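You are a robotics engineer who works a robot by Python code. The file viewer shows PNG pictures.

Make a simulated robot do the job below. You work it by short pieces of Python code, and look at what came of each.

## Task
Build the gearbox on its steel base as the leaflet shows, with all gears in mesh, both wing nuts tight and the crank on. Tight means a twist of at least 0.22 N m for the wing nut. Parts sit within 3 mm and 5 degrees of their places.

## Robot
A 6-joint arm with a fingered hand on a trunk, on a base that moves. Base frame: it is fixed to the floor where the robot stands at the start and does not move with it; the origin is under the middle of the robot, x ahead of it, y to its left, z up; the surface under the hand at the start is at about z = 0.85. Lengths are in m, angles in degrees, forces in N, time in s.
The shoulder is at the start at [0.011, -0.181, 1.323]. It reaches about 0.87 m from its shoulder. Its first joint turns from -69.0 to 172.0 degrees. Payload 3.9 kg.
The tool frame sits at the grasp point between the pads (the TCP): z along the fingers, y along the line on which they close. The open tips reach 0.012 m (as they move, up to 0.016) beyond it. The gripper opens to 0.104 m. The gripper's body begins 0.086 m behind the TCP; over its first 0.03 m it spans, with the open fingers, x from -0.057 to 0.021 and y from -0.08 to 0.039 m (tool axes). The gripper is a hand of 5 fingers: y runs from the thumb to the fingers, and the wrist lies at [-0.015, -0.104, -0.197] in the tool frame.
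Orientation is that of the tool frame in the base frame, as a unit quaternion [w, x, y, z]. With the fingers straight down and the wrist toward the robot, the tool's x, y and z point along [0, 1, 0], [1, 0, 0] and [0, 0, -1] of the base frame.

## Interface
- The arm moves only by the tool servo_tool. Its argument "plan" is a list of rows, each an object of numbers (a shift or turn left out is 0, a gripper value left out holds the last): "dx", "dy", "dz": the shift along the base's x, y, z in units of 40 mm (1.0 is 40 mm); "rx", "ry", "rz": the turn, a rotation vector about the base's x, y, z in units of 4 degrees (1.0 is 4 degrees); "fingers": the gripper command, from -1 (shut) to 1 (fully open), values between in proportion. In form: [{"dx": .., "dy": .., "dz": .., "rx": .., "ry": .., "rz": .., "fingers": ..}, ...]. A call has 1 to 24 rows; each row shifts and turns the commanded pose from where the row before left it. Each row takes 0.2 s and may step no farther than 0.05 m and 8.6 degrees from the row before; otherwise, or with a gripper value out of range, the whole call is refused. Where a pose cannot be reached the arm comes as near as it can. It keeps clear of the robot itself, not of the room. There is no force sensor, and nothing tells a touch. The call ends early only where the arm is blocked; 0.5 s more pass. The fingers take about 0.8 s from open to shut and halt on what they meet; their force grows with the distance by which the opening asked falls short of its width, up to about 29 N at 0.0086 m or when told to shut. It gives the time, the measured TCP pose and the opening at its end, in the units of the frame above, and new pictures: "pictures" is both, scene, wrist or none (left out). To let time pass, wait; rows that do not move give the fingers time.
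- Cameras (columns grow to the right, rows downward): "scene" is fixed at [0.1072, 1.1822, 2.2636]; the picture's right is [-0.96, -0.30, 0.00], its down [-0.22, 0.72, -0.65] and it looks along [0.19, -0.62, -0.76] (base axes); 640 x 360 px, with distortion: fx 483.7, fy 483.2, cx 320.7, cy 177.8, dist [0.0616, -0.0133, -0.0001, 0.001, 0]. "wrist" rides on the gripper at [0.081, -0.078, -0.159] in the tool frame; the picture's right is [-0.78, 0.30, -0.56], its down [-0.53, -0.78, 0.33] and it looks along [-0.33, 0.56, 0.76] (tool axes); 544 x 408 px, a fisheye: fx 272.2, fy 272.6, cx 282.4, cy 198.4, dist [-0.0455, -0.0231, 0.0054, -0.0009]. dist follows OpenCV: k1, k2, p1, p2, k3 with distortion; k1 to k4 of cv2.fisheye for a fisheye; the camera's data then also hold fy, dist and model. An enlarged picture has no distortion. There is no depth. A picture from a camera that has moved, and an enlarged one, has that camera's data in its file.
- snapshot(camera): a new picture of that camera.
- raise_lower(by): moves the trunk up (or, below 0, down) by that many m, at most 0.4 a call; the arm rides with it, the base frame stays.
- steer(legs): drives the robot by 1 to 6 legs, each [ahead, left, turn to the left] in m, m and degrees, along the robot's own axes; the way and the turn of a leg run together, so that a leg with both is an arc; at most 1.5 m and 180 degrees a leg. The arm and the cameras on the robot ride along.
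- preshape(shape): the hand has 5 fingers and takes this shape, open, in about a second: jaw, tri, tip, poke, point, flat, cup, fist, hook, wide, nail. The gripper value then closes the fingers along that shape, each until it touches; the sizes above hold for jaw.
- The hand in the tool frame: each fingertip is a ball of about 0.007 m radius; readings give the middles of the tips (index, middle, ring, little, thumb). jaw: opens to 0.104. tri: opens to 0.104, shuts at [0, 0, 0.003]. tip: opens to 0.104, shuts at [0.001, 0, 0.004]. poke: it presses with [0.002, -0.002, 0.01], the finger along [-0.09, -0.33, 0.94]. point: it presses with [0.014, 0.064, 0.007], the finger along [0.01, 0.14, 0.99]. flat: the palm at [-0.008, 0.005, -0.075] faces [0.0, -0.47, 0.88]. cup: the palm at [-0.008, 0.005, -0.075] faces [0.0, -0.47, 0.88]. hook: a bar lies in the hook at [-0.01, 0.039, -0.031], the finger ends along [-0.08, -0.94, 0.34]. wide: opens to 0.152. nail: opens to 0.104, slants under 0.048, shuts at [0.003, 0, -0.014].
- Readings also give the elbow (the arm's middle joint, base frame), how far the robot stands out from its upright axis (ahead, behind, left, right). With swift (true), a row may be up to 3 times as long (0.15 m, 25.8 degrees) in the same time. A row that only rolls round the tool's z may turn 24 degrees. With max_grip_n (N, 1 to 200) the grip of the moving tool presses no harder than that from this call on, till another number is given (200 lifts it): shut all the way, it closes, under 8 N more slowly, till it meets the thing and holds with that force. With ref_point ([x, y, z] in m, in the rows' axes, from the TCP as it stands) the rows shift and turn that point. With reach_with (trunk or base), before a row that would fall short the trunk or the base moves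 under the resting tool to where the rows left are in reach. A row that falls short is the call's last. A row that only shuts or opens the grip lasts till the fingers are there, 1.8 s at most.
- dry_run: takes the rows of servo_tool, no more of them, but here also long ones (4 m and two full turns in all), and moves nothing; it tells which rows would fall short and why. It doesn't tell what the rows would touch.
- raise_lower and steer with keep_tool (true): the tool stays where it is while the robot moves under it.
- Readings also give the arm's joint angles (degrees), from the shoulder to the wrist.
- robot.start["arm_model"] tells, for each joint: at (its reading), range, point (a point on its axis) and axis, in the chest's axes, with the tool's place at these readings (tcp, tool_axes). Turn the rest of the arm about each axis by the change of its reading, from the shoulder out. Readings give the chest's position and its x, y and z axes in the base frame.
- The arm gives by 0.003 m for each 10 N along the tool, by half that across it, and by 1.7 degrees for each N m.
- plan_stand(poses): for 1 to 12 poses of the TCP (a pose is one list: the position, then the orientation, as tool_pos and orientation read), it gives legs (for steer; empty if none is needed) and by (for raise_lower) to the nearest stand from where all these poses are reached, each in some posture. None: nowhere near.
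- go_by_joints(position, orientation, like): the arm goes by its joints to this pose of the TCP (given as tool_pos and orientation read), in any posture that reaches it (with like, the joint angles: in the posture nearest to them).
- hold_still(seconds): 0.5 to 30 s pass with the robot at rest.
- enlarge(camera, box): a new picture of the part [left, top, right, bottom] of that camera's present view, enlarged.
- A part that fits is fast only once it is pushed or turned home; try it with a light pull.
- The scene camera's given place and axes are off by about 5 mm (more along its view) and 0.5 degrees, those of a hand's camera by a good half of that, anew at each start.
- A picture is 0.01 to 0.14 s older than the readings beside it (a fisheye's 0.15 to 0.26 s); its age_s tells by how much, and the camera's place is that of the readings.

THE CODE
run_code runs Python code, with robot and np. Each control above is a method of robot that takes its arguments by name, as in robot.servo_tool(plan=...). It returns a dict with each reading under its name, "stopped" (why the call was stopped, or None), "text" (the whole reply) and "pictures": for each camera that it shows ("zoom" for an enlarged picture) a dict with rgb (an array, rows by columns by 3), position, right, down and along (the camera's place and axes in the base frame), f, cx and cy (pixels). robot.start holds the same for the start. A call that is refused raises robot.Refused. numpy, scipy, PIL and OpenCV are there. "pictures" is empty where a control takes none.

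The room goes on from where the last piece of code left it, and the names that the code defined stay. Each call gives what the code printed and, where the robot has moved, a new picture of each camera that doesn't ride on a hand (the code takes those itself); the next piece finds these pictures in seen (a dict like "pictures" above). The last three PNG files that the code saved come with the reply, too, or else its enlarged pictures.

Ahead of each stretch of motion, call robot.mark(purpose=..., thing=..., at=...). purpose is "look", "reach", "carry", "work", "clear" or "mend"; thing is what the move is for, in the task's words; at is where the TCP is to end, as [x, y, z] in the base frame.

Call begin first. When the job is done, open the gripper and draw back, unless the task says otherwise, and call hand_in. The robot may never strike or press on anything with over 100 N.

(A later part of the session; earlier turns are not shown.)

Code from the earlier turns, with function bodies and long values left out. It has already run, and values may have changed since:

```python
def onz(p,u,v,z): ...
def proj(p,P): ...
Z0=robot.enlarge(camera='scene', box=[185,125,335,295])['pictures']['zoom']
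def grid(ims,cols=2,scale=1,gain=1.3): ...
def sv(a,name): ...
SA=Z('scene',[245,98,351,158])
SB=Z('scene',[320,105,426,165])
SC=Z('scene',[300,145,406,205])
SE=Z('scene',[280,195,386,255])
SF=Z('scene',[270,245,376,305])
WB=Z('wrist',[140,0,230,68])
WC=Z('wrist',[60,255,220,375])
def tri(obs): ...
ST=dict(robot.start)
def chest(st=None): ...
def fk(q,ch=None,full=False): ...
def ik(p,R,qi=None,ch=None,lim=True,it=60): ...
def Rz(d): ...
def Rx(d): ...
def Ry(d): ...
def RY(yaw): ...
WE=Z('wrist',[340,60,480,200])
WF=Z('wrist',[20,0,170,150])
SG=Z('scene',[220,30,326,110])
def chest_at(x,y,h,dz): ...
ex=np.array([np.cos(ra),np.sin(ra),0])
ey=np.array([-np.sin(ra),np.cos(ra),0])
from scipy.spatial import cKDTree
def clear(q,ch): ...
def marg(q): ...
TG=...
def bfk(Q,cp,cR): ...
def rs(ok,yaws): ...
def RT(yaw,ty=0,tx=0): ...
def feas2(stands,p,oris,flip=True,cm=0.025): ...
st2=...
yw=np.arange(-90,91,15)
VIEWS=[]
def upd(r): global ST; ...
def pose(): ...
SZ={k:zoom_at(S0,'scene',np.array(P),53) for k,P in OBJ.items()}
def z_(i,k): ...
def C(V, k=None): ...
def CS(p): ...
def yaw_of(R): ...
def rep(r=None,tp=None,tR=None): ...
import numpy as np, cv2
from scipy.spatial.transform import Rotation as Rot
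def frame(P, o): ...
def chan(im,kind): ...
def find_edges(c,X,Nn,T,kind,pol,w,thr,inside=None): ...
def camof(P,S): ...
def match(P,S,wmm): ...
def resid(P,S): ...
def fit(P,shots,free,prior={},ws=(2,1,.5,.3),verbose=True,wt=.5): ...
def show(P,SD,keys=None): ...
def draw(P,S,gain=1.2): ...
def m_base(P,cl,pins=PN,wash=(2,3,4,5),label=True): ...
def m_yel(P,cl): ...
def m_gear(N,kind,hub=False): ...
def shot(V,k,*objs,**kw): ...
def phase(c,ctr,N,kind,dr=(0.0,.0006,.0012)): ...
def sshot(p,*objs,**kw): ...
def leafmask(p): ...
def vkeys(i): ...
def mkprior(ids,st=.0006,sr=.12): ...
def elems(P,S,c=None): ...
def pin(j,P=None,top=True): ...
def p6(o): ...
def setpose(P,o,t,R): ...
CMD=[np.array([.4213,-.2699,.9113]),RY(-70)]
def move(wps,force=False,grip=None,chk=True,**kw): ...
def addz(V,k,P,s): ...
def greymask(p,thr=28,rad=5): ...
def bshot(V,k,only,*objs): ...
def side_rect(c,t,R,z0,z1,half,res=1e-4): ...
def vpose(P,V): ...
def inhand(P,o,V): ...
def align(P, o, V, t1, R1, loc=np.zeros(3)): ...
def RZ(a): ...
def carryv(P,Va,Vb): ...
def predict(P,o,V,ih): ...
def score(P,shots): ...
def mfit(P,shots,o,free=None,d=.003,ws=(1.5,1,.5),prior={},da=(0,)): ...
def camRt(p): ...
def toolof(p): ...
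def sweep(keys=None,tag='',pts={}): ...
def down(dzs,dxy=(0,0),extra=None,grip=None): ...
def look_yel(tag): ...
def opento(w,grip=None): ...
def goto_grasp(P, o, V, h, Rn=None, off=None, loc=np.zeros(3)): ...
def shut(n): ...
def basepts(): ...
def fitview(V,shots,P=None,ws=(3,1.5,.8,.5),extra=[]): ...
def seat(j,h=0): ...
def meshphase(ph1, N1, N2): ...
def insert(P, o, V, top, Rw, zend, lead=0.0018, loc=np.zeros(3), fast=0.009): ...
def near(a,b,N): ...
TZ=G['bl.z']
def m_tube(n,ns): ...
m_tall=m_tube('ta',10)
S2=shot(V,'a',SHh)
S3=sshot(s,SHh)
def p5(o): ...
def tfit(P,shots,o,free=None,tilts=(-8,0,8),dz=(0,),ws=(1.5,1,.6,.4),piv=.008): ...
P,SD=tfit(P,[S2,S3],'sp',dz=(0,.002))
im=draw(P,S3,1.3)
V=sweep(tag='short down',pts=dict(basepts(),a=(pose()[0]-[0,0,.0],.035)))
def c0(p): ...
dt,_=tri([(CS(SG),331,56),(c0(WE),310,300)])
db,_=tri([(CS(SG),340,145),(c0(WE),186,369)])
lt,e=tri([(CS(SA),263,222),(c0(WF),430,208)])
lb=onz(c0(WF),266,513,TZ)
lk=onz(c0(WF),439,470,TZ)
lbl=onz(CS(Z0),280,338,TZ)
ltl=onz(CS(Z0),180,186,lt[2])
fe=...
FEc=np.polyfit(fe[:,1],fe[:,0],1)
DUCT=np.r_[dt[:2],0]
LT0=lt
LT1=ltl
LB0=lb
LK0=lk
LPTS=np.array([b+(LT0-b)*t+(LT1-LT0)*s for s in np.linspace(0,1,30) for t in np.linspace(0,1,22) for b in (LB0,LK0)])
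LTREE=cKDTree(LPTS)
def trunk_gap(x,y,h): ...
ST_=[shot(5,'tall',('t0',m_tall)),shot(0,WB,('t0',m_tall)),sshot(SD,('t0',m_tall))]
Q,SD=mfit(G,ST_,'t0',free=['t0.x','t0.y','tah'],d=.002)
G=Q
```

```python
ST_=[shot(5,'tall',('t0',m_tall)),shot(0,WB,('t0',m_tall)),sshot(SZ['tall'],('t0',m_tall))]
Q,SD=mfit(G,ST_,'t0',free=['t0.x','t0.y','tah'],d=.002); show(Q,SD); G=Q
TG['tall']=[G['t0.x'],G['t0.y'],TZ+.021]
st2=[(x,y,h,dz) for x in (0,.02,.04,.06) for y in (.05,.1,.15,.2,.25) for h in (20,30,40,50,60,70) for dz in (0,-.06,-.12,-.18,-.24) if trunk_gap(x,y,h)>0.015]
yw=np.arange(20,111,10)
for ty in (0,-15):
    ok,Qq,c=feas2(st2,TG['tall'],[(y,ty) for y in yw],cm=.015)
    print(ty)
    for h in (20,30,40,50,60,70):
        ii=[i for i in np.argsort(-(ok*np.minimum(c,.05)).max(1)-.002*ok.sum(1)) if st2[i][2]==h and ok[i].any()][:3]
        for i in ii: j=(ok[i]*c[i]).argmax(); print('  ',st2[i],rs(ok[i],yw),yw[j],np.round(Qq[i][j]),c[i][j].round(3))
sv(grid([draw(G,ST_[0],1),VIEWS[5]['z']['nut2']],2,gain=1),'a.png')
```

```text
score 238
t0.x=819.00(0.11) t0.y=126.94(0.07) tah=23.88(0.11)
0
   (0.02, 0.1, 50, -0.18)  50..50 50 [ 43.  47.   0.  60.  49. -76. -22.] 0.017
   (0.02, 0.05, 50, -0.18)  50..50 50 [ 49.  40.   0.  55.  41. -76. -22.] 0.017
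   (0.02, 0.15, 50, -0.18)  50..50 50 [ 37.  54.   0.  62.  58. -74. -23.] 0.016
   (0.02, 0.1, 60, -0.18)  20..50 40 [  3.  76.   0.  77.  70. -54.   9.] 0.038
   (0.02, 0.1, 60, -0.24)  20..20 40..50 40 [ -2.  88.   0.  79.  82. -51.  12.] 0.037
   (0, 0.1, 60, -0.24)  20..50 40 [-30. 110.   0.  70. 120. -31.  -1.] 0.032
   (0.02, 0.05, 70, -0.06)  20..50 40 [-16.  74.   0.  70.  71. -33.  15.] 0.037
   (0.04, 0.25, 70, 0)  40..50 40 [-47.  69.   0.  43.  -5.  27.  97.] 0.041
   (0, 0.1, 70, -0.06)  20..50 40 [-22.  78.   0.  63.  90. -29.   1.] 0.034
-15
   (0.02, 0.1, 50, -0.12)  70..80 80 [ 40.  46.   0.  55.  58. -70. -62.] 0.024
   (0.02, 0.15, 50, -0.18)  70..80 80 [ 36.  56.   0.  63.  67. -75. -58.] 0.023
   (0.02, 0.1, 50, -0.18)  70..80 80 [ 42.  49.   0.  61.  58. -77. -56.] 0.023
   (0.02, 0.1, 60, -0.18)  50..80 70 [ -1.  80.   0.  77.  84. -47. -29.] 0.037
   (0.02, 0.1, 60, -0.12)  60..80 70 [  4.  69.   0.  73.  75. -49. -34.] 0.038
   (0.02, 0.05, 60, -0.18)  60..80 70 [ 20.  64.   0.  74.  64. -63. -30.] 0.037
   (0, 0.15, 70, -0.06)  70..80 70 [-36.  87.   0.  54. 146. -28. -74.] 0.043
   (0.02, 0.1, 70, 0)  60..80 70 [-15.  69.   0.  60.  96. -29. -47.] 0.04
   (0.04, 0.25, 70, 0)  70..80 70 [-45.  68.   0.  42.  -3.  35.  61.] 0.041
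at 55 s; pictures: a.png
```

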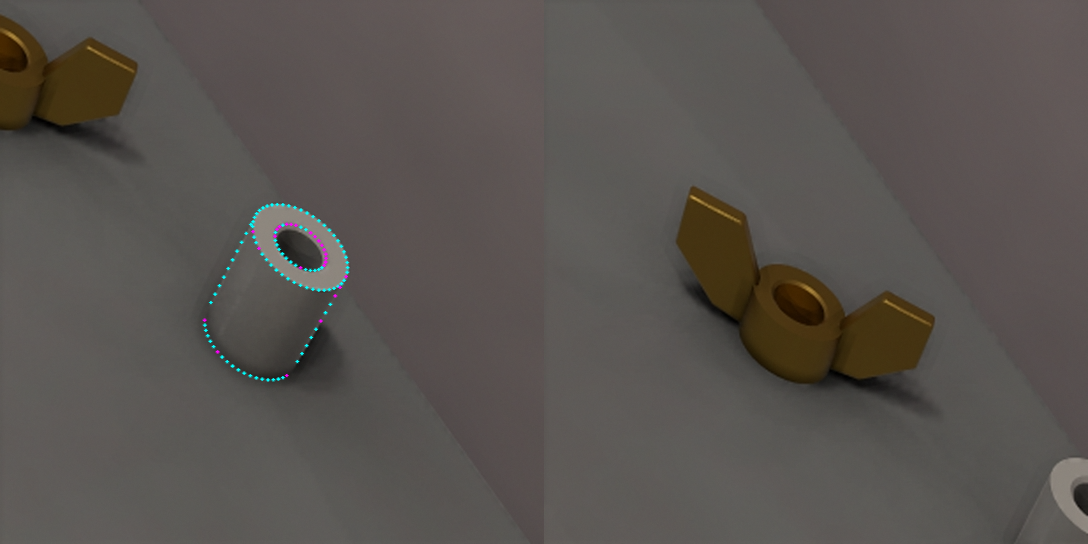

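```python
def leg_for(a,b):
    th=np.radians(b[2]-a[2]); D=Rz(-a[2])[:2,:2]@np.array([b[0]-a[0],b[1]-a[1]])
    Vm=np.eye(2) if abs(th)<1e-6 else np.array([[np.sin(th),-(1-np.cos(th))],[1-np.cos(th),np.sin(th)]])/th
    v=np.linalg.solve(Vm,D); return [float(v[0]),float(v[1]),float(b[2]-a[2])]
def arc(a,b,n=12):
    v=leg_for(a,b); out=[]
    for t in np.linspace(0,1,n):
        th=np.radians(v[2])*t; Vm=np.eye(2) if abs(th)<1e-6 else np.array([[np.sin(th),-(1-np.cos(th))],[1-np.cos(th),np.sin(th)]])/th
        d=Rz(a[2])[:2,:2]@Vm@(np.array(v[:2])*t); out.append((a[0]+d[0],a[1]+d[1],a[2]+v[2]*t,a[3]+(b[3]-a[3])*t))
    return out
def stand(): return tuple(ST['robot x, y, heading'])+(0.032-ST['trunk travel left (down, up)'][1],)
def run_sim(seq,q):
    # seq: list of (stand,p,R); gives worst error, joint margin, clearance, least |q6|, least q4
    q=np.array(q,float); em=0;mm=99;w=(9,'');m6=99;m4=99;tg=9
    for st,p,R in seq:
        ch=chest_at(*st); q,e=ik(p,R,q,ch,it=30); em=max(em,e); mm=min(mm,marg(q)); w=min(w,clear(q,ch)); m6=min(m6,-q[5]); m4=min(m4,q[3]); tg=min(tg,trunk_gap(*st[:3]))
    return dict(err=round(em,4),marg=round(mm),clr=w,q6=round(m6),q4=round(m4),gap=round(tg,3),q=np.round(q))
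def line(st,a,b,n=8):
    rv=Rot.from_matrix(b[1]@a[1].T).as_rotvec()
    return [(st,np.array(a[0])+(np.array(b[0])-np.array(a[0]))*t,Rot.from_rotvec(rv*t).as_matrix()@a[1]) for t in np.linspace(0,1,n)]
A_=stand(); print(A_)
T0=np.array([G['t0.x'],G['t0.y'],TZ+.021]); res=[]
for dz in (0,-.06,-.12):
  for B_ in [(x,y,h,dz) for x in (.025,) for y in (.0,.05,.1,.15) for h in (55,60,65,70)]:
    for yaw in (30,40,50):
      r1=run_sim([(B_,T0,RY(yaw))],[10,70,0,70,65,-50,0])
      if r1['err']>1e-3 or r1['clr'][0]<.028 or r1['q6']<28: continue
      res.append((B_,yaw,r1))
for r_ in res: print(r_)
```

```text
(0.002, 0.2079, 4.0, 0.0)
at 55 s; pictures: none, as the robot has not moved
```

```python
for dz in (0,-.09,-.18):
  for B_ in [(.025,y,h,dz) for y in (.0,.07,.14) for h in (55,62,70)]:
    s=''
    for yaw in (30,42):
      r1=run_sim([(B_,T0,RY(yaw))],[10,70,0,70,65,-50,0]); s+=f" | {r1['err']} {r1['clr']} {r1['q'].astype(int)}"
    print(B_,r1['gap'],s)
```

```text
(0.025, 0.0, 55, 0) 0.009  | 0.0 (-0.006, 'leaf:fore') [ 43  31   0  34  23 -45  -1] | 0.0 (0.005, 'leaf:fore') [ 51  33   0  22  36 -44 -26]
(0.025, 0.0, 62, 0) 0.013  | 0.0 (0.002, 'leaf:fore') [ 28  41   0  48  31 -47   8] | 0.0 (0.013, 'duct:hand') [ 31  42   0  43  43 -48 -13]
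(0.025, 0.0, 70, 0) 0.016  | 0.0 (0.015, 'duct:hand') [  9  52   0  58  40 -44  21] | 0.0 (0.013, 'duct:hand') [ 11  54   0  54  55 -43  -1]
(0.025, 0.07, 55, 0) 0.015  | 0.0 (-0.006, 'leaf:fore') [ 29  39   0  48  33 -48   0] | 0.0 (0.008, 'leaf:fore') [ 34  41   0  42  46 -50 -21]
(0.025, 0.07, 62, 0) 0.019  | 0.0 (0.005, 'leaf:fore') [ 14  49   0  57  42 -45  11] | 0.0 (0.013, 'duct:hand') [ 17  51   0  53  56 -46 -11]
(0.025, 0.07, 70, 0) 0.022  | 0.0 (0.015, 'duct:hand') [-11  63   0  64  52 -34  27] | 0.0 (0.013, 'duct:hand') [ -8  64   0  60  71 -34   0]
(0.025, 0.14, 55, 0) 0.021  | 0.0 (-0.006, 'leaf:fore') [ 19  47   0  55  45 -47   0] | 0.0 (0.005, 'leaf:fore') [ 23  49   0  48  58 -49 -23]
(0.025, 0.14, 62, 0) 0.025  | 0.0 (0.007, 'leaf:fore') [ -1  59   0  62  55 -38  11] | 0.0 (0.013, 'duct:hand') [  3  60   0  56  71 -40 -15]
(0.025, 0.14, 70, 0) 0.028  | 0.0 (0.015, 'duct:hand') [-33  73   0  67  66 -19  32] | 0.0 (0.013, 'duct:hand') [-27  74   0  61  98 -23 -11]
(0.025, 0.0, 55, -0.09) 0.009  | 0.0 (-0.002, 'leaf:fore') [ 38  36   0  56  24 -62   6] | 0.0 (0.013, 'duct:hand') [ 40  38   0  53  35 -62 -10]
(0.025, 0.0, 62, -0.09) 0.013  | 0.0 (0.013, 'leaf:fore') [ 24  48   0  65  34 -61  16] | 0.0 (0.013, 'duct:hand') [ 25  50   0  62  45 -59  -1]
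(0.025, 0.0, 70, -0.09) 0.016  | 0.0 (0.015, 'duct:hand') [ -3  67   0  74  49 -48  34] | 0.0 (0.013, 'duct:hand') [ -2  69   0  71  62 -45  14]
(0.025, 0.07, 55, -0.09) 0.015  | 0.0 (0.001, 'leaf:fore') [ 26  46   0  66  36 -61   8] | 0.0 (0.013, 'duct:hand') [ 28  48   0  62  47 -61  -9]
(0.025, 0.07, 62, -0.09) 0.019  | 0.0 (0.015, 'duct:hand') [  6  61   0  73  48 -53  22] | 0.0 (0.013, 'duct:hand') [  8  63   0  70  60 -51   2]
(0.025, 0.07, 70, -0.09) 0.022  | 0.0755 (0.001, 'leaf:wrist') [-29  81   0  81  67 -31  41] | 0.0477 (0.026, 'leaf:wrist') [-44  94   0  77  89 -13  24]
(0.025, 0.14, 55, -0.09) 0.021  | 0.0 (0.005, 'leaf:fore') [ 12  58   0  71  49 -55  11] | 0.0 (0.013, 'duct:hand') [ 15  59   0  66  61 -56  -9]
(0.025, 0.14, 62, -0.09) 0.025  | 0.0011 (0.015, 'duct:hand') [-35  88   0  77  71 -22  38] | 0.0 (0.013, 'duct:hand') [-20  81   0  72  87 -31   2]
(0.025, 0.14, 70, -0.09) 0.028  | 0.2001 (-0.043, 'leaf:fore') [-27  77   0  88  74 -32  31] | 0.0514 (-0.025, 'duct:flange') [-63 103   0  46 164 -29 -62]
(0.025, 0.0, 55, -0.18) 0.009  | 0.0 (-0.015, 'table:elbow') [ 42  39   0  65  25 -75   8] | 0.0 (-0.004, 'table:elbow') [ 44  41   0  62  35 -74  -6]
(0.025, 0.0, 62, -0.18) 0.013  | 0.0 (-0.004, 'table:elbow') [ 27  54   0  74  38 -72  18] | 0.0 (0.007, 'table:elbow') [ 28  56   0  71  48 -70   4]
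(0.025, 0.0, 70, -0.18) 0.016  | 0.0464 (0.015, 'leaf:wrist') [-12  83   0  83  62 -48  43] | 0.0356 (0.027, 'duct:flange') [-22  94   0  80  82 -34  27]
(0.025, 0.07, 55, -0.18) 0.015  | 0.0 (-0.009, 'table:elbow') [ 30  52   0  74  39 -73  12] | 0.0 (0.002, 'table:elbow') [ 31  53   0  71  49 -72  -3]
(0.025, 0.07, 62, -0.18) 0.019  | 0.0 (0.015, 'duct:hand') [ -1  77   0  82  60 -54  30] | 0.0 (0.013, 'duct:hand') [  1  77   0  78  71 -52  11]
(0.025, 0.07, 70, -0.18) 0.022  | 0.1841 (-0.045, 'leaf:fore') [-24  93   0  94  73 -40  48] | 0.1666 (-0.041, 'leaf:wrist') [-24  94   0  89  82 -34  30]
(0.025, 0.14, 55, -0.18) 0.021  | 0.0 (0.015, 'duct:hand') [ 11  68   0  79  56 -62  17] | 0.0 (0.013, 'duct:hand') [ 15  68   0  75  66 -62  -1]
(0.025, 0.14, 62, -0.18) 0.025  | 0.1077 (-0.017, 'leaf:wrist') [-24  94   0  88  77 -35  38] | 0.0857 (0.003, 'leaf:fore') [-24  95   0  83  90 -31  17]
(0.025, 0.14, 70, -0.18) 0.028  | 0.2997 (-0.045, 'leaf:fore') [-27  94   0 101  77 -37  46] | 0.2782 (-0.044, 'leaf:flange') [-26  94   0  97  82 -34  31]
at 55 s; pictures: none, as the robot has not moved
```

```python
print('duct back',onz(CS(SG),288,43,dt[2]),onz(c0(WE),304,272,dt[2]), 'corner low',tri([(CS(SG),312,335),(camof(G,dict(p=z_(3,'p4'),V=VIEWS[3])),376,340)]))
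def spheres(q,ch):
    p,R,pts,axs=fk(q,ch,True)
    w=pts[5]; w5=w-axs[5]*0.062
    S=[];r=[];nm=[]
    def seg(a,b,rad,n,name):
        for t in np.linspace(0,1,n): S.append(a+(b-a)*t); r.append(rad); nm.append(name)
    f=w5-pts[4]
    seg(pts[1],pts[3],.055,5,'upper'); seg(pts[3],pts[3],.068,1,'elbow'); seg(pts[3],pts[4],.05,3,'fore'); seg(pts[4]+f*.2,pts[4]+f*.75,.035,5,'fore'); seg(w5-f*.15,w5+f*.05,.044,2,'wrist'); seg(w5-axs[5]*.008,w+axs[5]*.012,.046,4,'wrist')
    seg(w,p+R@np.array([-.015,-.05,-.125]),.044,4,'flange')
    seg(p+R@np.array([.081,-.078,-.159]),p+R@np.array([.085,-.09,-.175]),.022,2,'cam')
    for x in (-.04,.005): seg(p+R@np.array([x,-.02,-.105]),p+R@np.array([x,.026,-.065]),.018,3,'hand')
    seg(p+R@np.array([0,.035,-.03]),p+R@np.array([0,.035,-.03]),.012,1,'hand')
    return np.array(S),np.array(r),nm
def clear(q,ch,all_=False):
    S,r,nm=spheres(q,ch)
    d={}
    d['wall']=(S-DUCT)@ey-r
    dx=-((S-DUCT)@ex); dz=np.maximum(np.maximum(1.005-S[:,2],S[:,2]-1.115),0)
    d['duct']=np.hypot(np.maximum(dx,0),dz)-r; d['back']=dx+.055-r
    d['leaf']=LTREE.query(S)[0]-r
    arm=np.array([n in('upper','elbow','fore','wrist') for n in nm])&(S[:,0]+r>0.215+0.085*S[:,1])
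    d['table']=np.where(arm,S[:,2]-r-0.90,1)
    if all_: return {k:(round(float(v.min()),3),nm[int(v.argmin())]) for k,v in d.items()}
    k=min(d,key=lambda k:d[k].min())
    return round(float(d[k].min()),3),k+':'+nm[int(d[k].argmin())]
qa=np.array(ST['joint angles'])
for B_ in [(.02,.05,62,0),(.02,.09,62,0),(.02,.05,66,0)]:
  for yaw in (40,50):
    r1=run_sim([(B_,T0,RY(yaw))],[10,70,0,70,65,-50,0]); print(B_,yaw,r1['err'],r1['gap'],r1['q'],clear(r1['q'],chest_at(*B_),True))
B_=(.02,.06,63,0)
for Pm in ([.66,-.05,.99],[.68,-.02,.98],[.70,.0,.96],[.68,.01,.96],[.70,.03,.92],[.66,-.02,1.0]):
  for ym in (30,45):
    M=(Pm,RY(ym)); seq=line(A_,(CMD[0]+[0,0,.1],RY(19)),M)+[(s,np.array(Pm),M[1]) for s in arc(A_,B_)]
    r1=run_sim(seq,qa); r2=run_sim(line(B_,M,(T0+[0,0,.035],RY(45)),12),r1['q']); print(Pm,ym,{k:v for k,v in r1.items() if k!='gap'},r2['clr'],r2['err'])
```

```text
duct back [ 0.8553 -0.4173  1.1117] [ 0.8499 -0.4104  1.1117] corner low (array([ 0.8591, -0.4134,  0.7872]), [0.0177, 0.0177])
(0.02, 0.05, 62, 0) 40 0.0 0.023 [ 22.  48.   0.  49.  50. -47. -10.] {'wall': (0.267, 'elbow'), 'duct': (0.019, 'flange'), 'back': (0.028, 'hand'), 'leaf': (0.032, 'fore'), 'table': (0.119, 'wrist')}
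(0.02, 0.05, 62, 0) 50 0.0 0.023 [ 29.  49.   0.  41.  60. -49. -31.] {'wall': (0.275, 'upper'), 'duct': (0.005, 'flange'), 'back': (0.02, 'hand'), 'leaf': (0.042, 'fore'), 'table': (0.124, 'wrist')}
(0.02, 0.09, 62, 0) 40 0.0 0.026 [ 15.  53.   0.  53.  58. -45. -10.] {'wall': (0.271, 'elbow'), 'duct': (0.015, 'hand'), 'back': (0.026, 'hand'), 'leaf': (0.032, 'fore'), 'table': (0.124, 'wrist')}
(0.02, 0.09, 62, 0) 50 0.0 0.026 [ 21.  53.   0.  45.  68. -48. -31.] {'wall': (0.289, 'elbow'), 'duct': (0.01, 'flange'), 'back': (0.026, 'hand'), 'leaf': (0.039, 'fore'), 'table': (0.117, 'wrist')}
(0.02, 0.05, 66, 0) 40 0.0 0.025 [ 12.  54.   0.  54.  56. -43.  -4.] {'wall': (0.252, 'elbow'), 'duct': (0.016, 'hand'), 'back': (0.025, 'hand'), 'leaf': (0.039, 'fore'), 'table': (0.123, 'wrist')}
(0.02, 0.05, 66, 0) 50 0.0 0.025 [ 17.  54.   0.  47.  67. -46. -25.] {'wall': (0.267, 'elbow'), 'duct': (0.013, 'flange'), 'back': (0.029, 'hand'), 'leaf': (0.047, 'fore'), 'table': (0.114, 'wrist')}
[0.66, -0.05, 0.99] 30 {'err': np.float64(0.5184), 'marg': 5, 'clr': (-0.014, 'leaf:flange'), 'q6': 45, 'q4': 56, 'q': array([-28.,  75.,   0., 139.,  82., -46.,  26.])} (-0.022, 'leaf:wrist') 0.5547
[0.66, -0.05, 0.99] 45 {'err': np.float64(0.4592), 'marg': 12, 'clr': (-0.038, 'leaf:flange'), 'q6': 41, 'q4': 55, 'q': array([-27.,  75.,   0., 132.,  82., -41.,  14.])} (-0.034, 'leaf:wrist') 0.4983
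[0.68, -0.02, 0.98] 30 {'err': np.float64(0.4729), 'marg': 11, 'clr': (-0.028, 'leaf:flange'), 'q6': 40, 'q4': 56, 'q': array([-31.,  77.,   0., 133.,  82., -40.,  28.])} (-0.036, 'leaf:flange') 0.5205
[0.68, -0.02, 0.98] 45 {'err': np.float64(0.3996), 'marg': 19, 'clr': (-0.028, 'leaf:flange'), 'q6': 40, 'q4': 45, 'q': array([-26.,  74.,   0., 125.,  81., -40.,  15.])} (-0.04, 'leaf:wrist') 0.4346
[0.7, 0.0, 0.96] 30 {'err': np.float64(0.414), 'marg': 20, 'clr': (-0.035, 'leaf:flange'), 'q6': 23, 'q4': 44, 'q': array([-39.,  90.,   0., 124.,  81., -23.,  32.])} (-0.037, 'leaf:wrist') 0.4467
[0.7, 0.0, 0.96] 45 {'err': np.float64(0.3384), 'marg': 16, 'clr': (-0.04, 'leaf:wrist'), 'q6': 29, 'q4': 18, 'q': array([-32.,  77.,   0., 116.,  82., -29.,  13.])} (-0.041, 'leaf:flange') 0.3687
[0.68, 0.01, 0.96] 30 {'err': np.float64(0.4366), 'marg': 15, 'clr': (-0.022, 'leaf:flange'), 'q6': 18, 'q4': 56, 'q': array([-44.,  93.,   0., 129.,  83., -18.,  34.])} (-0.04, 'leaf:flange') 0.4767
[0.68, 0.01, 0.96] 45 {'err': np.float64(0.3719), 'marg': 22, 'clr': (-0.03, 'leaf:flange'), 'q6': 13, 'q4': 45, 'q': array([-43.,  92.,   0., 122.,  85., -13.,  18.])} (-0.042, 'leaf:wrist') 0.4022
[0.7, 0.03, 0.92] 30 {'err': np.float64(0.3391), 'marg': 16, 'clr': (-0.035, 'leaf:flange'), 'q6': 11, 'q4': 37, 'q': array([-50.,  92.,   0., 116.,  80., -11.,  36.])} (-0.035, 'leaf:flange') 0.3719
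[0.7, 0.03, 0.92] 45 {'err': np.float64(0.1492), 'marg': 12, 'clr': (-0.003, 'leaf:cam'), 'q6': -12, 'q4': 26, 'q': array([-54.,  85.,   0.,  73., -50.,  12., 149.])} (-0.003, 'duct:hand') 0.0892
[0.66, -0.02, 1.0] 30 {'err': np.float64(0.5022), 'marg': 5, 'clr': (-0.013, 'leaf:hand'), 'q6': 24, 'q4': 56, 'q': array([-39.,  95.,   0., 139.,  84., -24.,  34.])} (-0.038, 'leaf:flange') 0.5457
[0.66, -0.02, 1.0] 45 {'err': np.float64(0.452), 'marg': 10, 'clr': (-0.034, 'leaf:flange'), 'q6': 22, 'q4': 56, 'q': array([-36.,  92.,   0., 134.,  85., -22.,  19.])} (-0.02, 'leaf:wrist') 0.5003
at 55 s; pictures: none, as the robot has not moved
```

```python
def bsph(Q,cp,cR):
    p,R,pts,axs=bfk(Q,cp,cR); w=pts[:,5]; w5=w-axs[:,5]*.062; f=w5-pts[:,4]
    S=[];r=[]
    def seg(a,b,rad,n):
        for t in np.linspace(0,1,n): S.append(a+(b-a)*t); r.append(rad)
    T=lambda v:p+R@np.array(v)
    seg(pts[:,1],pts[:,3],.055,3); seg(pts[:,3],pts[:,3],.068,1); seg(pts[:,4],pts[:,4],.05,1); seg(pts[:,4]+f*.2,pts[:,4]+f*.75,.035,5); seg(w5-f*.15,w5+f*.05,.044,2); seg(w5-axs[:,5]*.008,w+axs[:,5]*.012,.046,3)
    na=len(S)
    seg(w,T([-.015,-.05,-.125]),.044,3); seg(T([.081,-.078,-.159]),T([.085,-.09,-.175]),.022,2)
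    for x in (-.04,.005): seg(T([x,-.02,-.105]),T([x,.026,-.065]),.018,2)
    seg(T([0,.035,-.03]),T([0,.035,-.03]),.012,1)
    return np.stack(S,1),np.array(r),na
def bclear(Q,cp,cR):
    S,r,na=bsph(Q,cp,cR)
    dw=((S-DUCT)@ey-r).min(1)
    dx=-((S-DUCT)@ex); dz=np.maximum(np.maximum(1.005-S[...,2],S[...,2]-1.115),0)
    dd=(np.minimum(np.hypot(np.maximum(dx,0),dz),dx+.043)-r).min(1)
    dl=(LTREE.query(S.reshape(-1,3),distance_upper_bound=.2)[0].reshape(S.shape[:2])-r).min(1)
    over=S[:,:na,0]+r[:na]>0.215+0.085*S[:,:na,1]
    dt=np.where(over,S[:,:na,2]-r[:na]-.885,1).min(1)
    L=np.einsum('nij,nki->nkj',cR,S[:,2:]-cp[:,None])
    db=np.linalg.norm(np.stack([np.maximum(L[...,0]-.165,0),np.maximum(np.abs(L[...,1])-.16,0),np.maximum(L[...,2]+.23,0)],-1),axis=-1)-r[2:]+.02
    return np.min([dw,dd,dl,dt,db.min(1)],0)
_cl=clear
def clear(q,ch,all_=False):
    d=_cl(q,ch,True); d['back']=(round(d['back'][0]-.012,3),d['back'][1]); d['table']=(round(d['table'][0]+.015,3),d['table'][1])
    if all_: return d
    k=min(d,key=lambda k:d[k][0]); return d[k][0],k+':'+d[k][1]
st2=[(x,y,h,dz) for h in (20,28,36,44,52) for y in (.0,.05,.1,.15,.2) for dz in (0,-.06,-.12,-.18) for x in [trunk_gap(0,y,h)-.018]]
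oris=[(y,ty,tx) for y in (40,55,70,85,100) for ty in (0,-10,-20,-30) for tx in (0,-10)]
ok,Qq,c=feas2(st2,T0,oris,cm=.005)
for h in (20,28,36,44,52):
    for ty in (0,-10,-20,-30):
        m=ok*c*np.array([s[2]==h for s in st2])[:,None]*np.array([o[1]==ty for o in oris])[None]
        if m.max()>0:
            i,j=np.unravel_index(m.argmax(),m.shape); print(np.round(st2[i],3),oris[j],np.round(Qq[i,j]),clear(Qq[i,j],chest_at(*st2[i]),True))
```

```text
[ 0.046  0.15  20.    -0.18 ] (55, 0, -10) [ 72.  14.   0.  26.  40. -67. -53.] {'wall': (0.279, 'upper'), 'duct': (0.018, 'flange'), 'back': (0.019, 'hand'), 'leaf': (0.021, 'fore'), 'table': (0.108, 'wrist')}
[ 0.038  0.05  20.    -0.18 ] (55, -10, -10) [ 73.   2.   0.  22.  26. -54. -49.] {'wall': (0.179, 'upper'), 'duct': (0.029, 'hand'), 'back': (0.03, 'hand'), 'leaf': (0.017, 'fore'), 'table': (0.11, 'wrist')}
[ 0.038  0.05  20.    -0.18 ] (70, -20, -10) [ 71.   3.   0.  25.  33. -57. -70.] {'wall': (0.179, 'upper'), 'duct': (0.033, 'hand'), 'back': (0.044, 'hand'), 'leaf': (0.027, 'fore'), 'table': (0.103, 'wrist')}
[ 0.042  0.1   20.    -0.12 ] (85, -30, -10) [  69.   10.    0.   19.   51.  -57. -103.] {'wall': (0.229, 'upper'), 'duct': (0.041, 'hand'), 'back': (0.061, 'hand'), 'leaf': (0.042, 'fore'), 'table': (0.09, 'wrist')}
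[ 0.037  0.15  28.    -0.12 ] (55, 0, -10) [ 62.  23.   0.  30.  47. -63. -54.] {'wall': (0.292, 'upper'), 'duct': (0.018, 'flange'), 'back': (0.019, 'hand'), 'leaf': (0.024, 'fore'), 'table': (0.108, 'wrist')}
[ 0.037  0.15  28.    -0.12 ] (70, -10, -10) [ 68.  23.   0.  19.  50. -64. -78.] {'wall': (0.292, 'upper'), 'duct': (0.02, 'flange'), 'back': (0.032, 'hand'), 'leaf': (0.022, 'fore'), 'table': (0.107, 'wrist')}
[ 0.024  0.    28.    -0.18 ] (70, -20, -10) [ 72.   8.   0.  22.  32. -54. -67.] {'wall': (0.141, 'upper'), 'duct': (0.033, 'hand'), 'back': (0.044, 'hand'), 'leaf': (0.033, 'fore'), 'table': (0.104, 'wrist')}
[ 0.024  0.    28.    -0.18 ] (85, -30, -10) [ 71.  10.   0.  25.  42. -57. -89.] {'wall': (0.141, 'upper'), 'duct': (0.041, 'hand'), 'back': (0.061, 'hand'), 'leaf': (0.052, 'fore'), 'table': (0.092, 'wrist')}
[ 0.03  0.15 36.   -0.06] (55, 0, -10) [ 58.  31.   0.  23.  56. -57. -62.] {'wall': (0.308, 'upper'), 'duct': (0.018, 'flange'), 'back': (0.019, 'hand'), 'leaf': (0.021, 'fore'), 'table': (0.108, 'wrist')}
[ 0.017  0.    36.    -0.12 ] (55, -10, -10) [ 62.  15.   0.  31.  30. -50. -44.] {'wall': (0.157, 'upper'), 'duct': (0.029, 'hand'), 'back': (0.03, 'hand'), 'leaf': (0.024, 'fore'), 'table': (0.111, 'wrist')}
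[ 0.017  0.    36.    -0.12 ] (70, -20, -10) [ 60.  17.   0.  33.  37. -53. -66.] {'wall': (0.157, 'upper'), 'duct': (0.033, 'hand'), 'back': (0.044, 'hand'), 'leaf': (0.035, 'fore'), 'table': (0.104, 'wrist')}
[ 0.022  0.05  36.    -0.06 ] (85, -30, -10) [  60.   23.    0.   21.   59.  -51. -104.] {'wall': (0.207, 'upper'), 'duct': (0.041, 'hand'), 'back': (0.061, 'hand'), 'leaf': (0.053, 'fore'), 'table': (0.09, 'wrist')}
[ 0.031  0.2   44.    -0.18 ] (40, 0, -10) [ 22.  58.   0.  77.  61. -58.  -8.] {'wall': (0.247, 'elbow'), 'duct': (0.031, 'hand'), 'back': (0.023, 'hand'), 'leaf': (0.028, 'fore'), 'table': (0.041, 'elbow')}
[ 0.031  0.2   44.    -0.18 ] (55, -10, -10) [ 22.  59.   0.  76.  67. -58. -30.] {'wall': (0.246, 'elbow'), 'duct': (0.029, 'hand'), 'back': (0.03, 'hand'), 'leaf': (0.033, 'fore'), 'table': (0.045, 'elbow')}
[ 0.027  0.15  44.     0.   ] (70, -20, -10) [ 34.  39.   0.  43.  69. -48. -79.] {'wall': (0.301, 'elbow'), 'duct': (0.033, 'hand'), 'back': (0.044, 'hand'), 'leaf': (0.033, 'fore'), 'table': (0.103, 'wrist')}
[ 0.023  0.1   44.     0.   ] (85, -30, -10) [  47.   35.    0.   25.   76.  -50. -111.] {'wall': (0.276, 'upper'), 'duct': (0.041, 'hand'), 'back': (0.061, 'hand'), 'leaf': (0.051, 'fore'), 'table': (0.09, 'wrist')}
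[ 0.023  0.1   52.    -0.12 ] (40, 0, -10) [ 18.  53.   0.  74.  51. -51.  -1.] {'wall': (0.212, 'elbow'), 'duct': (0.031, 'hand'), 'back': (0.023, 'hand'), 'leaf': (0.037, 'wrist'), 'table': (0.073, 'elbow')}
[ 0.015  0.    52.    -0.12 ] (55, -10, -10) [ 37.  38.   0.  61.  40. -56. -27.] {'wall': (0.196, 'upper'), 'duct': (0.029, 'hand'), 'back': (0.03, 'hand'), 'leaf': (0.037, 'fore'), 'table': (0.061, 'elbow')}
[ 0.015  0.    52.     0.   ] (70, -20, -10) [ 44.  33.   0.  32.  58. -40. -73.] {'wall': (0.196, 'upper'), 'duct': (0.033, 'hand'), 'back': (0.044, 'hand'), 'leaf': (0.041, 'cam'), 'table': (0.103, 'wrist')}
[ 0.032  0.2   52.    -0.12 ] (85, -30, 0) [-12.  79.   0.  79.  97. -32. -64.] {'wall': (0.22, 'elbow'), 'duct': (0.041, 'hand'), 'back': (0.059, 'hand'), 'leaf': (0.042, 'cam'), 'table': (0.115, 'wrist')}
at 55 s; pictures: none, as the robot has not moved
```

```python
T0=np.array([G['t0.x'],G['t0.y'],TZ+.0175]); res=[]
st2=[(round(trunk_gap(0,y,h)-.02,3),y,h,0) for h in (42,46,50,54) for y in (.06,.09,.12,.15,.18)]
oris=[(y,ty,tx) for y in (45,55,65,75) for ty in (-5,-10,-15,-20) for tx in (0,-5,-10)]
ok,Qq,c=feas2(st2,T0,oris,cm=.015)
for i,j in zip(*np.nonzero(ok)):
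    if Qq[i,j,3]>26 and Qq[i,j,5]<-35: res.append((min(c[i,j],.033)-.0004*np.hypot(oris[j][1],1.5*oris[j][2])-.0002*st2[i][2],i,j))
for s_,i,j in sorted(res,reverse=True)[:8]:
    B_=st2[i]; Rg=RT(*oris[j]); print(B_,oris[j],np.round(Qq[i,j]),round(c[i,j],3))
    for H in ([.78,.07,.97],[.76,.04,.97]):
        qh,e=ik(np.array(H),Rg,Qq[i,j],chest_at(*B_)); w=min(clear(qh,chest_at(*s)) for s in arc(A_,B_)); pA,RA=fk(qh,chest_at(*A_))
        r2=run_sim(line(B_,(H,Rg),(T0+[0,0,.035],Rg),6)+line(B_,(T0+[0,0,.035],Rg),(T0,Rg),3),qh)
        print('    ',H,round(e,4),np.round(qh),w,'at A:',pA.round(3),round(yaw_of(RA)),r2['clr'],r2['err'])
```

```text
(0.02, 0.09, 46, 0) (65, -15, -10) [ 43.  35.   0.  32.  62. -45. -72.] 0.031
     [0.78, 0.07, 0.97] 0.0 [ 14.  53.   0.  79.  66. -50. -39.] (-0.021, 'wall:wrist') at A: [ 0.553 -0.315  0.97 ] 24 (0.005, 'duct:hand') 0.0
     [0.76, 0.04, 0.97] 0.0 [  1.  63.   0.  86.  73. -41. -34.] (-0.033, 'wall:wrist') at A: [ 0.518 -0.324  0.97 ] 24 (0.007, 'duct:hand') 0.0
(0.022, 0.12, 46, 0) (65, -15, -10) [ 38.  38.   0.  38.  65. -46. -71.] 0.031
     [0.78, 0.07, 0.97] 0.0 [  8.  59.   0.  80.  73. -46. -40.] (-0.044, 'wall:wrist') at A: [ 0.532 -0.336  0.97 ] 24 (0.005, 'duct:hand') 0.0
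     [0.76, 0.04, 0.97] 0.0 [ -7.  70.   0.  86.  84. -34. -37.] (-0.056, 'wall:wrist') at A: [ 0.497 -0.345  0.97 ] 24 (0.007, 'duct:hand') 0.0
(0.022, 0.12, 46, 0) (75, -20, -10) [ 45.  38.   0.  27.  73. -50. -93.] 0.032
     [0.78, 0.07, 0.97] 0.0 [  9.  60.   0.  77.  82. -47. -58.] (-0.054, 'wall:wrist') at A: [ 0.532 -0.336  0.97 ] 35 (0.011, 'duct:hand') 0.0
     [0.76, 0.04, 0.97] 0.0 [ -5.  71.   0.  83.  96. -36. -58.] (-0.066, 'wall:wrist') at A: [ 0.497 -0.345  0.97 ] 35 (0.013, 'duct:hand') 0.0
(0.027, 0.18, 46, 0) (75, -20, -10) [ 36.  44.   0.  33.  81. -52. -94.] 0.032
     [0.78, 0.07, 0.97] 0.0 [ -3.  71.   0.  76. 104. -40. -68.] (-0.098, 'wall:wrist') at A: [ 0.488 -0.378  0.97 ] 35 (0.011, 'duct:hand') 0.0
     [0.76, 0.04, 0.97] 0.0 [-21.  86.   0.  76. 137. -29. -85.] (-0.108, 'wall:wrist') at A: [ 0.453 -0.387  0.97 ] 35 (0.013, 'duct:hand') 0.0
(0.025, 0.15, 46, 0) (75, -20, -10) [ 39.  42.   0.  33.  76. -51. -92.] 0.032
     [0.78, 0.07, 0.97] 0.0 [  3.  66.   0.  77.  92. -43. -61.] (-0.076, 'wall:wrist') at A: [ 0.51  -0.357  0.97 ] 35 (0.011, 'duct:hand') 0.0
     [0.76, 0.04, 0.97] 0.0 [-14.  79.   0.  81. 113. -30. -68.] (-0.087, 'wall:wrist') at A: [ 0.475 -0.366  0.97 ] 35 (0.013, 'duct:hand') 0.0
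(0.025, 0.15, 46, 0) (65, -15, -10) [ 34.  41.   0.  41.  70. -47. -72.] 0.03
     [0.78, 0.07, 0.97] 0.0 [  2.  65.   0.  80.  82. -41. -43.] (-0.066, 'wall:wrist') at A: [ 0.51  -0.357  0.97 ] 24 (0.005, 'duct:hand') 0.0
     [0.76, 0.04, 0.97] 0.0 [-17.  80.   0.  85. 102. -25. -45.] (-0.078, 'wall:wrist') at A: [ 0.475 -0.366  0.97 ] 24 (0.007, 'duct:hand') 0.0
(0.02, 0.09, 50, 0) (65, -15, -10) [ 33.  40.   0.  43.  65. -44. -65.] 0.031
     [0.78, 0.07, 0.97] 0.0 [  2.  63.   0.  82.  73. -40. -33.] (-0.052, 'wall:wrist') at A: [ 0.516 -0.353  0.97 ] 20 (0.005, 'duct:hand') 0.0
     [0.76, 0.04, 0.97] 0.0 [-18.  78.   0.  88.  86. -23. -28.] (-0.062, 'wall:wrist') at A: [ 0.48  -0.359  0.97 ] 20 (0.007, 'duct:hand') 0.0
(0.023, 0.12, 50, 0) (65, -15, -10) [ 28.  43.   0.  46.  70. -44. -65.] 0.031
     [0.78, 0.07, 0.97] 0.0 [ -7.  71.   0.  83.  84. -32. -35.] (-0.073, 'wall:wrist') at A: [ 0.492 -0.371  0.97 ] 20 (0.005, 'duct:hand') 0.0
     [0.76, 0.04, 0.97] 0.0 [-36.  98.   0.  80. 155. -13. -79.] (-0.078, 'wall:wrist') at A: [ 0.456 -0.378  0.97 ] 20 (0.007, 'duct:hand') 0.0
at 55 s; pictures: none, as the robot has not moved
```

```python
Rg=RT(65,-15,-10); U=T0+[-.012,-.004,.036]
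for B_ in [(0.02,0.09,46,0),(0.018,0.06,46,0)]:
    print(B_)
    for H in ([.76,.12,.98],[.76,.15,1.0],[.75,.12,1.0]):
        qh,e=ik(np.array(H),Rg,[20,45,0,70,60,-50,-50],chest_at(*B_)); w=min(clear(qh,chest_at(*s)) for s in arc(A_,B_)); pA,RA=fk(qh,chest_at(*A_))
        r2=run_sim(line(B_,(H,Rg),([.775,.11,.91],Rg),6)+line(B_,([.775,.11,.91],Rg),(U,Rg),4),qh)
        print('  ride',H,round(e,4),np.round(qh),w,'at A:',pA.round(3),round(yaw_of(RA)),r2['clr'],r2['err'])
    for Pm in ([.68,-.02,.97],[.70,.02,.95],[.70,.0,.97],[.68,.03,.96]):
      for M_ in (RT(35,-8,-10),RT(50,-15,-10)):
        M=(Pm,M_); seq=line(A_,(CMD[0]+[0,0,.1],RY(19)),M)+[(s,np.array(Pm),M[1]) for s in arc(A_,B_)]
        r1=run_sim(seq,qa); r2=run_sim(line(B_,M,([.775,.10,.91],Rg),8)+line(B_,([.775,.10,.91],Rg),(U,Rg),4),r1['q']); print('  keep',Pm,round(yaw_of(M_)),r1['err'],r1['clr'],r1['q6'],r1['q4'],r1['q'],r2['clr'],r2['err'])
```

```text
(0.02, 0.09, 46, 0)
  ride [0.76, 0.12, 0.98] 0.0 [ 16.  47.   0.  85.  55. -54. -31.] (0.014, 'leaf:cam') at A: [ 0.572 -0.265  0.98 ] 24 (0.014, 'leaf:cam') 0.0
  ride [0.76, 0.15, 1.0] 0.0 [ 21.  43.   0.  85.  50. -60. -30.] (0.004, 'leaf:cam') at A: [ 0.592 -0.243  1.   ] 24 (0.004, 'leaf:cam') 0.0
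  ride [0.75, 0.12, 1.0] 0.0 [ 14.  50.   0.  90.  55. -55. -27.] (0.011, 'leaf:cam') at A: [ 0.565 -0.258  1.   ] 24 (0.011, 'leaf:cam') 0.0
  keep [0.68, -0.02, 0.97] 36 0.1289 (0.027, 'wall:elbow') 17 56 [-27.  70.   0. 109.  41. -37.  33.] (0.017, 'duct:hand') 0.1155
  keep [0.68, -0.02, 0.97] 51 0.1931 (0.021, 'wall:elbow') -17 56 [ -38.  100.    0.   87. -129.    9.  172.] (0.009, 'duct:hand') 0.352
  keep [0.7, 0.02, 0.95] 36 0.0 (0.031, 'leaf:cam') 34 56 [-25.  69.   0. 102.  23. -34.  47.] (0.017, 'duct:hand') 0.0
  keep [0.7, 0.02, 0.95] 51 0.0 (0.041, 'wall:elbow') 22 56 [-30.  75.   0. 100.  24. -22.  37.] (0.017, 'duct:hand') 0.0
  keep [0.7, 0.0, 0.97] 36 0.0723 (0.038, 'wall:elbow') 18 56 [-43.  89.   0. 102.  19. -18.  71.] (0.017, 'duct:hand') 0.0704
  keep [0.7, 0.0, 0.97] 51 0.0662 (0.033, 'wall:elbow') 10 56 [-44.  88.   0.  99.  18. -10.  55.] (0.017, 'duct:hand') 0.0675
  keep [0.68, 0.03, 0.96] 36 0.0056 (0.028, 'leaf:cam') 32 56 [-33.  76.   0. 106.  15. -32.  63.] (0.013, 'leaf:cam') 0.0056
  keep [0.68, 0.03, 0.96] 51 0.0285 (0.043, 'wall:elbow') 21 56 [-37.  80.   0. 104.  18. -21.  48.] (0.017, 'duct:hand') 0.0285
(0.018, 0.06, 46, 0)
  ride [0.76, 0.12, 0.98] 0.0 [ 21.  42.   0.  83.  50. -58. -32.] (0.014, 'leaf:cam') at A: [ 0.594 -0.244  0.98 ] 24 (0.014, 'leaf:cam') 0.0
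  ride [0.76, 0.15, 1.0] 0.0 [ 26.  38.   0.  82.  45. -62. -31.] (0.004, 'leaf:cam') at A: [ 0.614 -0.222  1.   ] 24 (0.004, 'leaf:cam') 0.0
  ride [0.75, 0.12, 1.0] 0.0 [ 19.  44.   0.  88.  50. -59. -28.] (0.011, 'leaf:cam') at A: [ 0.586 -0.237  1.   ] 24 (0.011, 'leaf:cam') 0.0
  keep [0.68, -0.02, 0.97] 36 0.1217 (0.003, 'wall:elbow') 28 56 [-36.  80.   0. 112.  36. -28.  46.] (0.013, 'wall:elbow') 0.1348
  keep [0.68, -0.02, 0.97] 51 0.0465 (0.007, 'wall:elbow') 14 56 [-43.  86.   0.  99.   3. -14.  69.] (0.013, 'duct:hand') 0.2324
  keep [0.7, 0.02, 0.95] 36 0.0 (0.031, 'leaf:cam') 45 56 [-12.  57.   0. 102.  26. -45.  31.] (0.017, 'duct:hand') 0.0
  keep [0.7, 0.02, 0.95] 51 0.0 (0.033, 'wall:elbow') 36 56 [-15.  61.   0. 102.  33. -36.  15.] (0.017, 'duct:hand') 0.0
  keep [0.7, 0.0, 0.97] 36 0.0 (0.016, 'wall:elbow') 34 56 [-26.  73.   0. 104.  24. -34.  51.] (0.016, 'wall:elbow') 0.0
  keep [0.7, 0.0, 0.97] 51 0.0035 (0.018, 'wall:elbow') 19 56 [-35.  82.   0. 101.  19. -19.  49.] (0.017, 'duct:hand') 0.0035
  keep [0.68, 0.03, 0.96] 36 0.0 (0.029, 'leaf:cam') 47 56 [-15.  59.   0. 107.  23. -47.  37.] (0.013, 'leaf:cam') 0.0
  keep [0.68, 0.03, 0.96] 51 0.0 (0.023, 'wall:elbow') 37 56 [-20.  64.   0. 107.  28. -37.  23.] (0.017, 'duct:hand') 0.0
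at 55 s; pictures: none, as the robot has not moved
```

```python
robot.mark(purpose='clear',thing='short spacer',at=[.66,-.16,.95])
r=opento(.032); rep(r)
B_=(0.018,0.06,46,0); Pm=np.array([.705,.025,.945]); Rm=RT(48,-15,-10)
seq=[(s,Pm,Rm) for s in arc(A_,B_)]; print(run_sim(seq,[50,10,0,50,30,-60,-40]))
robot.mark(purpose='reach',thing='tall spacer',at=[float(x) for x in T0])
r=move([(CMD[0]+[0,0,.075],RY(19)@np.eye(3)),([.688,-.085,.99],RT(32,-6,-4)),(Pm,Rm)],width=.04,wspan=(.3,.8),rad=.02)
V=sweep(tag='Pm',pts={'tall':(T0,.03),'nut2':([.812,.185,.86],.035)})
sv(grid([V['full']],1,1.3),'a.png')
print(leg_for(stand(),B_))
```

```text
t=57.1 p=[ 0.6565 -0.1606  0.8795] yaw=19.06 z_axis=[ 0.0741 -0.0062 -0.9972] w=0.0322
{'err': np.float64(0.0), 'marg': 31, 'clr': (0.042, 'leaf:wrist'), 'q6': 40, 'q4': 56, 'gap': 0.019, 'q': array([-11.,  57.,   0., 100.,  32., -40.,  12.])}
check: err 0.0000 margin 30 maxstep 6 (0.048, 'leaf:wrist') [ 45.   7.   0.  57.  34. -62. -59.]
t=59.7 p=[0.7043 0.0241 0.9461] yaw=49.35 z_axis=[ 0.3074 -0.0401 -0.9507] w=0.039 err_mm=[-0.7 -0.9  1.1] err_deg=[ 0.07 -0.11  0.04]
[-0.04909618981250167, -0.14400746431564243, 42.0]
at 60 s; pictures: scene, a.png
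```

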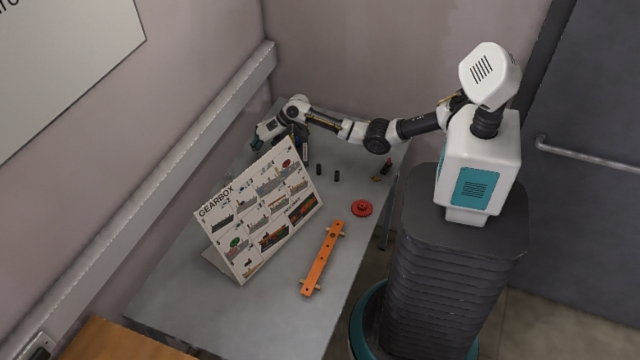

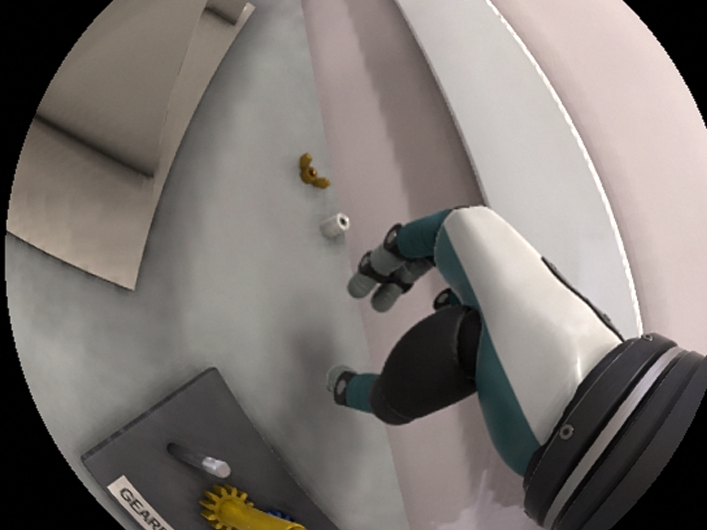

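```python
r=upd(robot.steer(legs=[leg_for(stand(),B_)],keep_tool=True)); print(r['text']); rep(r,*CMD)
V=sweep(tag='Pm at B',pts={'tall':(T0,.03),'nut2':([.812,.185,.86],.035)})
c=C(V); im=cv2.resize(V['full']['rgb'],None,fx=2,fy=2,interpolation=cv2.INTER_CUBIC)
def dline(im,c,pts,col,k=2):
    for u,v in proj(c,pts): 
        if np.isfinite(u) and abs(u)<1e4 and abs(v)<1e4: cv2.circle(im,(int(u*k),int(v*k)),2,col,-1)
for z in (1.0075,1.1117): dline(im,c,[DUCT+ey*s+[0,0,z] for s in np.arange(.2,1.3,.02)],(255,0,0))
dline(im,c,[DUCT+ex*.043+ey*s+[0,0,1.0075] for s in np.arange(.2,1.3,.02)],(0,0,255))
dline(im,c,[LK0+(LT1-LT0)*s for s in np.linspace(0,1,20)]+[LK0+(LB0-LK0)*s for s in np.linspace(0,1,10)],(0,255,0))
sv(im,'a.png')
```

```text
time: 66.0
tool_pos: [0.7042, 0.024, 0.9465]
orientation: [0.155, 0.34, 0.927, 0.034]
width: 0.039
shape: tri
fingertips: [[0.0088, 0.0274, 0.0037], [-0.0089, 0.027, 0.0045], [-0.0252, -0.0077, -0.0557], [-0.0355, -0.0078, -0.0616], [0.0006, -0.028, 0.0031]]
joint angles: [-12.0, 57.5, 0.0, 101.8, 30.4, -40.2, 13.8]
elbow: [0.3505, -0.2572, 1.1447]
trunk travel left (down, up): [-0.426, 0.031]
robot x, y, heading: [0.0167, 0.0609, 45.9]
stands out: [0.51, 0.293, 0.296, 0.561]
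chest position: [0.0001, 0.0364, 1.3228]
chest axes: [[0.6957, 0.7183, -0.0035], [-0.7183, 0.6957, 0.004], [0.0053, -0.0002, 1.0]]
t=66.0 p=[0.7042 0.024  0.9465] yaw=49.72 z_axis=[ 0.3105 -0.0424 -0.9496] w=0.039 err_mm=[-0.8 -1.   1.5] err_deg=[-0.17 -0.28  0.38]
at 66 s; pictures: scene, a.png
```

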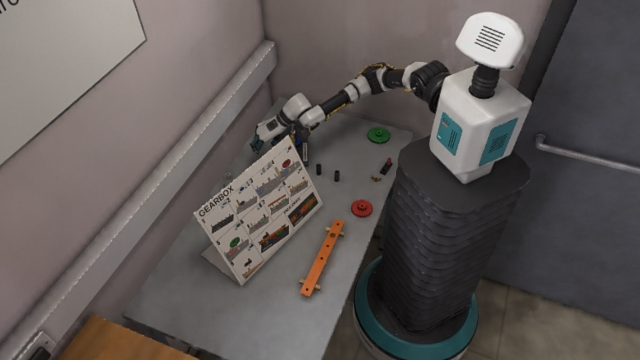

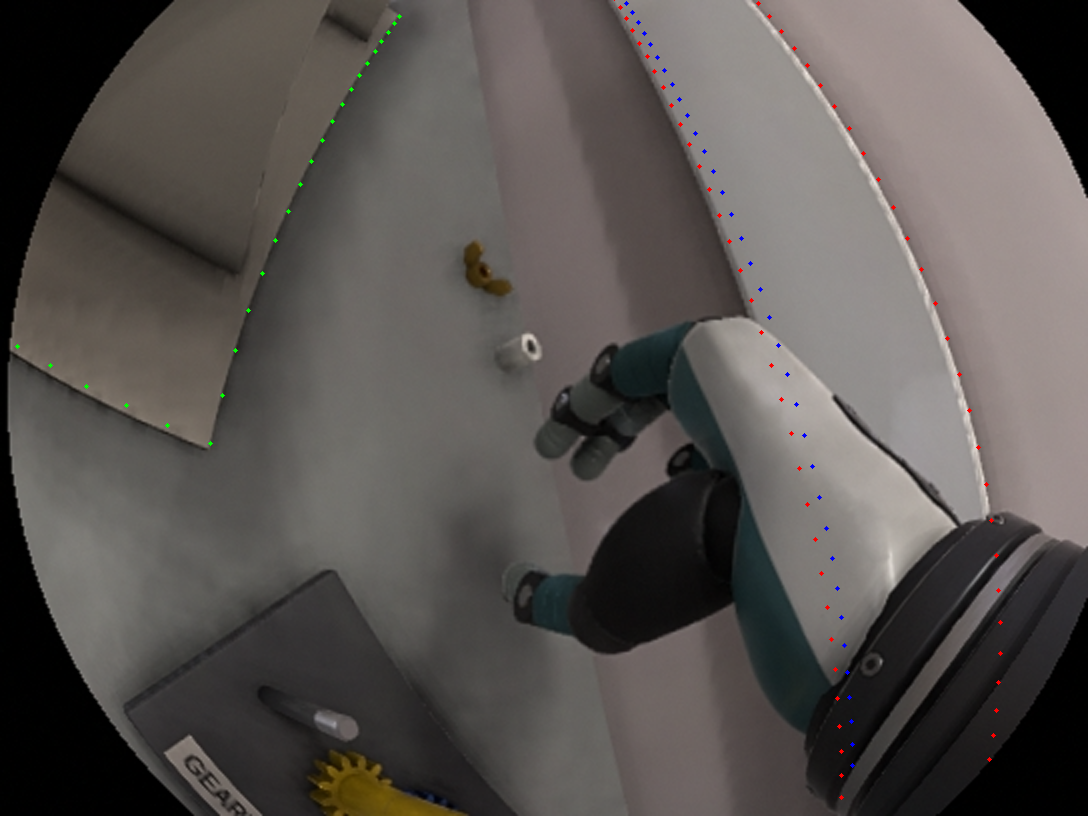

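```python
def cv_(i,k): return camof(G,shot(i,k))
c5=cv_(5,'nut2')
print(onz(c5,254,302,TZ+.011),[onz(c5,u,v,TZ+z) for u,v,z in ((148,188,.021),(389,320,.021),(201,216,.021),(343,293,.021))])
sv(grid([V['z']['nut2'],V['z']['tall']],2,gain=1.3),'a.png')
for o in [(55,-15,-10),(60,-15,-8),(65,-15,-10),(55,-10,-10)]:
    Rg=RT(*o); q,e=ik(T0,Rg,[40,35,0,35,60,-45,-65]); print(o,np.round(q),round(e,4),clear(q,chest(),True))
    print('   tips',[(T0+Rg@np.array(t)).round(3) for t in ([.009,.024,.004],[-.009,.024,.0045],[0,-.024,.003])])
```

```text
[0.8055 0.1851 0.8603] [array([0.7932, 0.2013, 0.8703]), array([0.8189, 0.1689, 0.8703]), array([0.7987, 0.1947, 0.8703]), array([0.814 , 0.1757, 0.8703])]
(55, -15, -10) [ 39.  30.   0.  41.  44. -39. -49.] 0.0 {'wall': (0.24, 'upper'), 'duct': (0.036, 'hand'), 'back': (0.036, 'hand'), 'leaf': (0.014, 'fore'), 'table': (0.105, 'wrist')}
   tips [array([0.826, 0.152, 0.865]), array([0.84 , 0.142, 0.869]), array([0.807, 0.107, 0.86 ])]
(60, -15, -8) [ 44.  30.   0.  34.  48. -42. -58.] 0.0 {'wall': (0.24, 'upper'), 'duct': (0.032, 'hand'), 'back': (0.035, 'hand'), 'leaf': (0.02, 'fore'), 'table': (0.109, 'wrist')}
   tips [array([0.824, 0.152, 0.864]), array([0.839, 0.144, 0.868]), array([0.809, 0.106, 0.861])]
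(65, -15, -10) [ 51.  32.   0.  22.  59. -43. -76.] 0.0 {'wall': (0.24, 'upper'), 'duct': (0.031, 'hand'), 'back': (0.037, 'hand'), 'leaf': (0.034, 'fore'), 'table': (0.102, 'wrist')}
   tips [array([0.821, 0.153, 0.865]), array([0.837, 0.145, 0.869]), array([0.811, 0.105, 0.86 ])]
(55, -10, -10) [ 45.  31.   0.  32.  51. -41. -54.] 0.0 {'wall': (0.24, 'upper'), 'duct': (0.031, 'hand'), 'back': (0.03, 'hand'), 'leaf': (0.026, 'fore'), 'table': (0.106, 'wrist')}
   tips [array([0.826, 0.152, 0.865]), array([0.84 , 0.142, 0.868]), array([0.807, 0.107, 0.86 ])]
at 66 s; pictures: a.png
```

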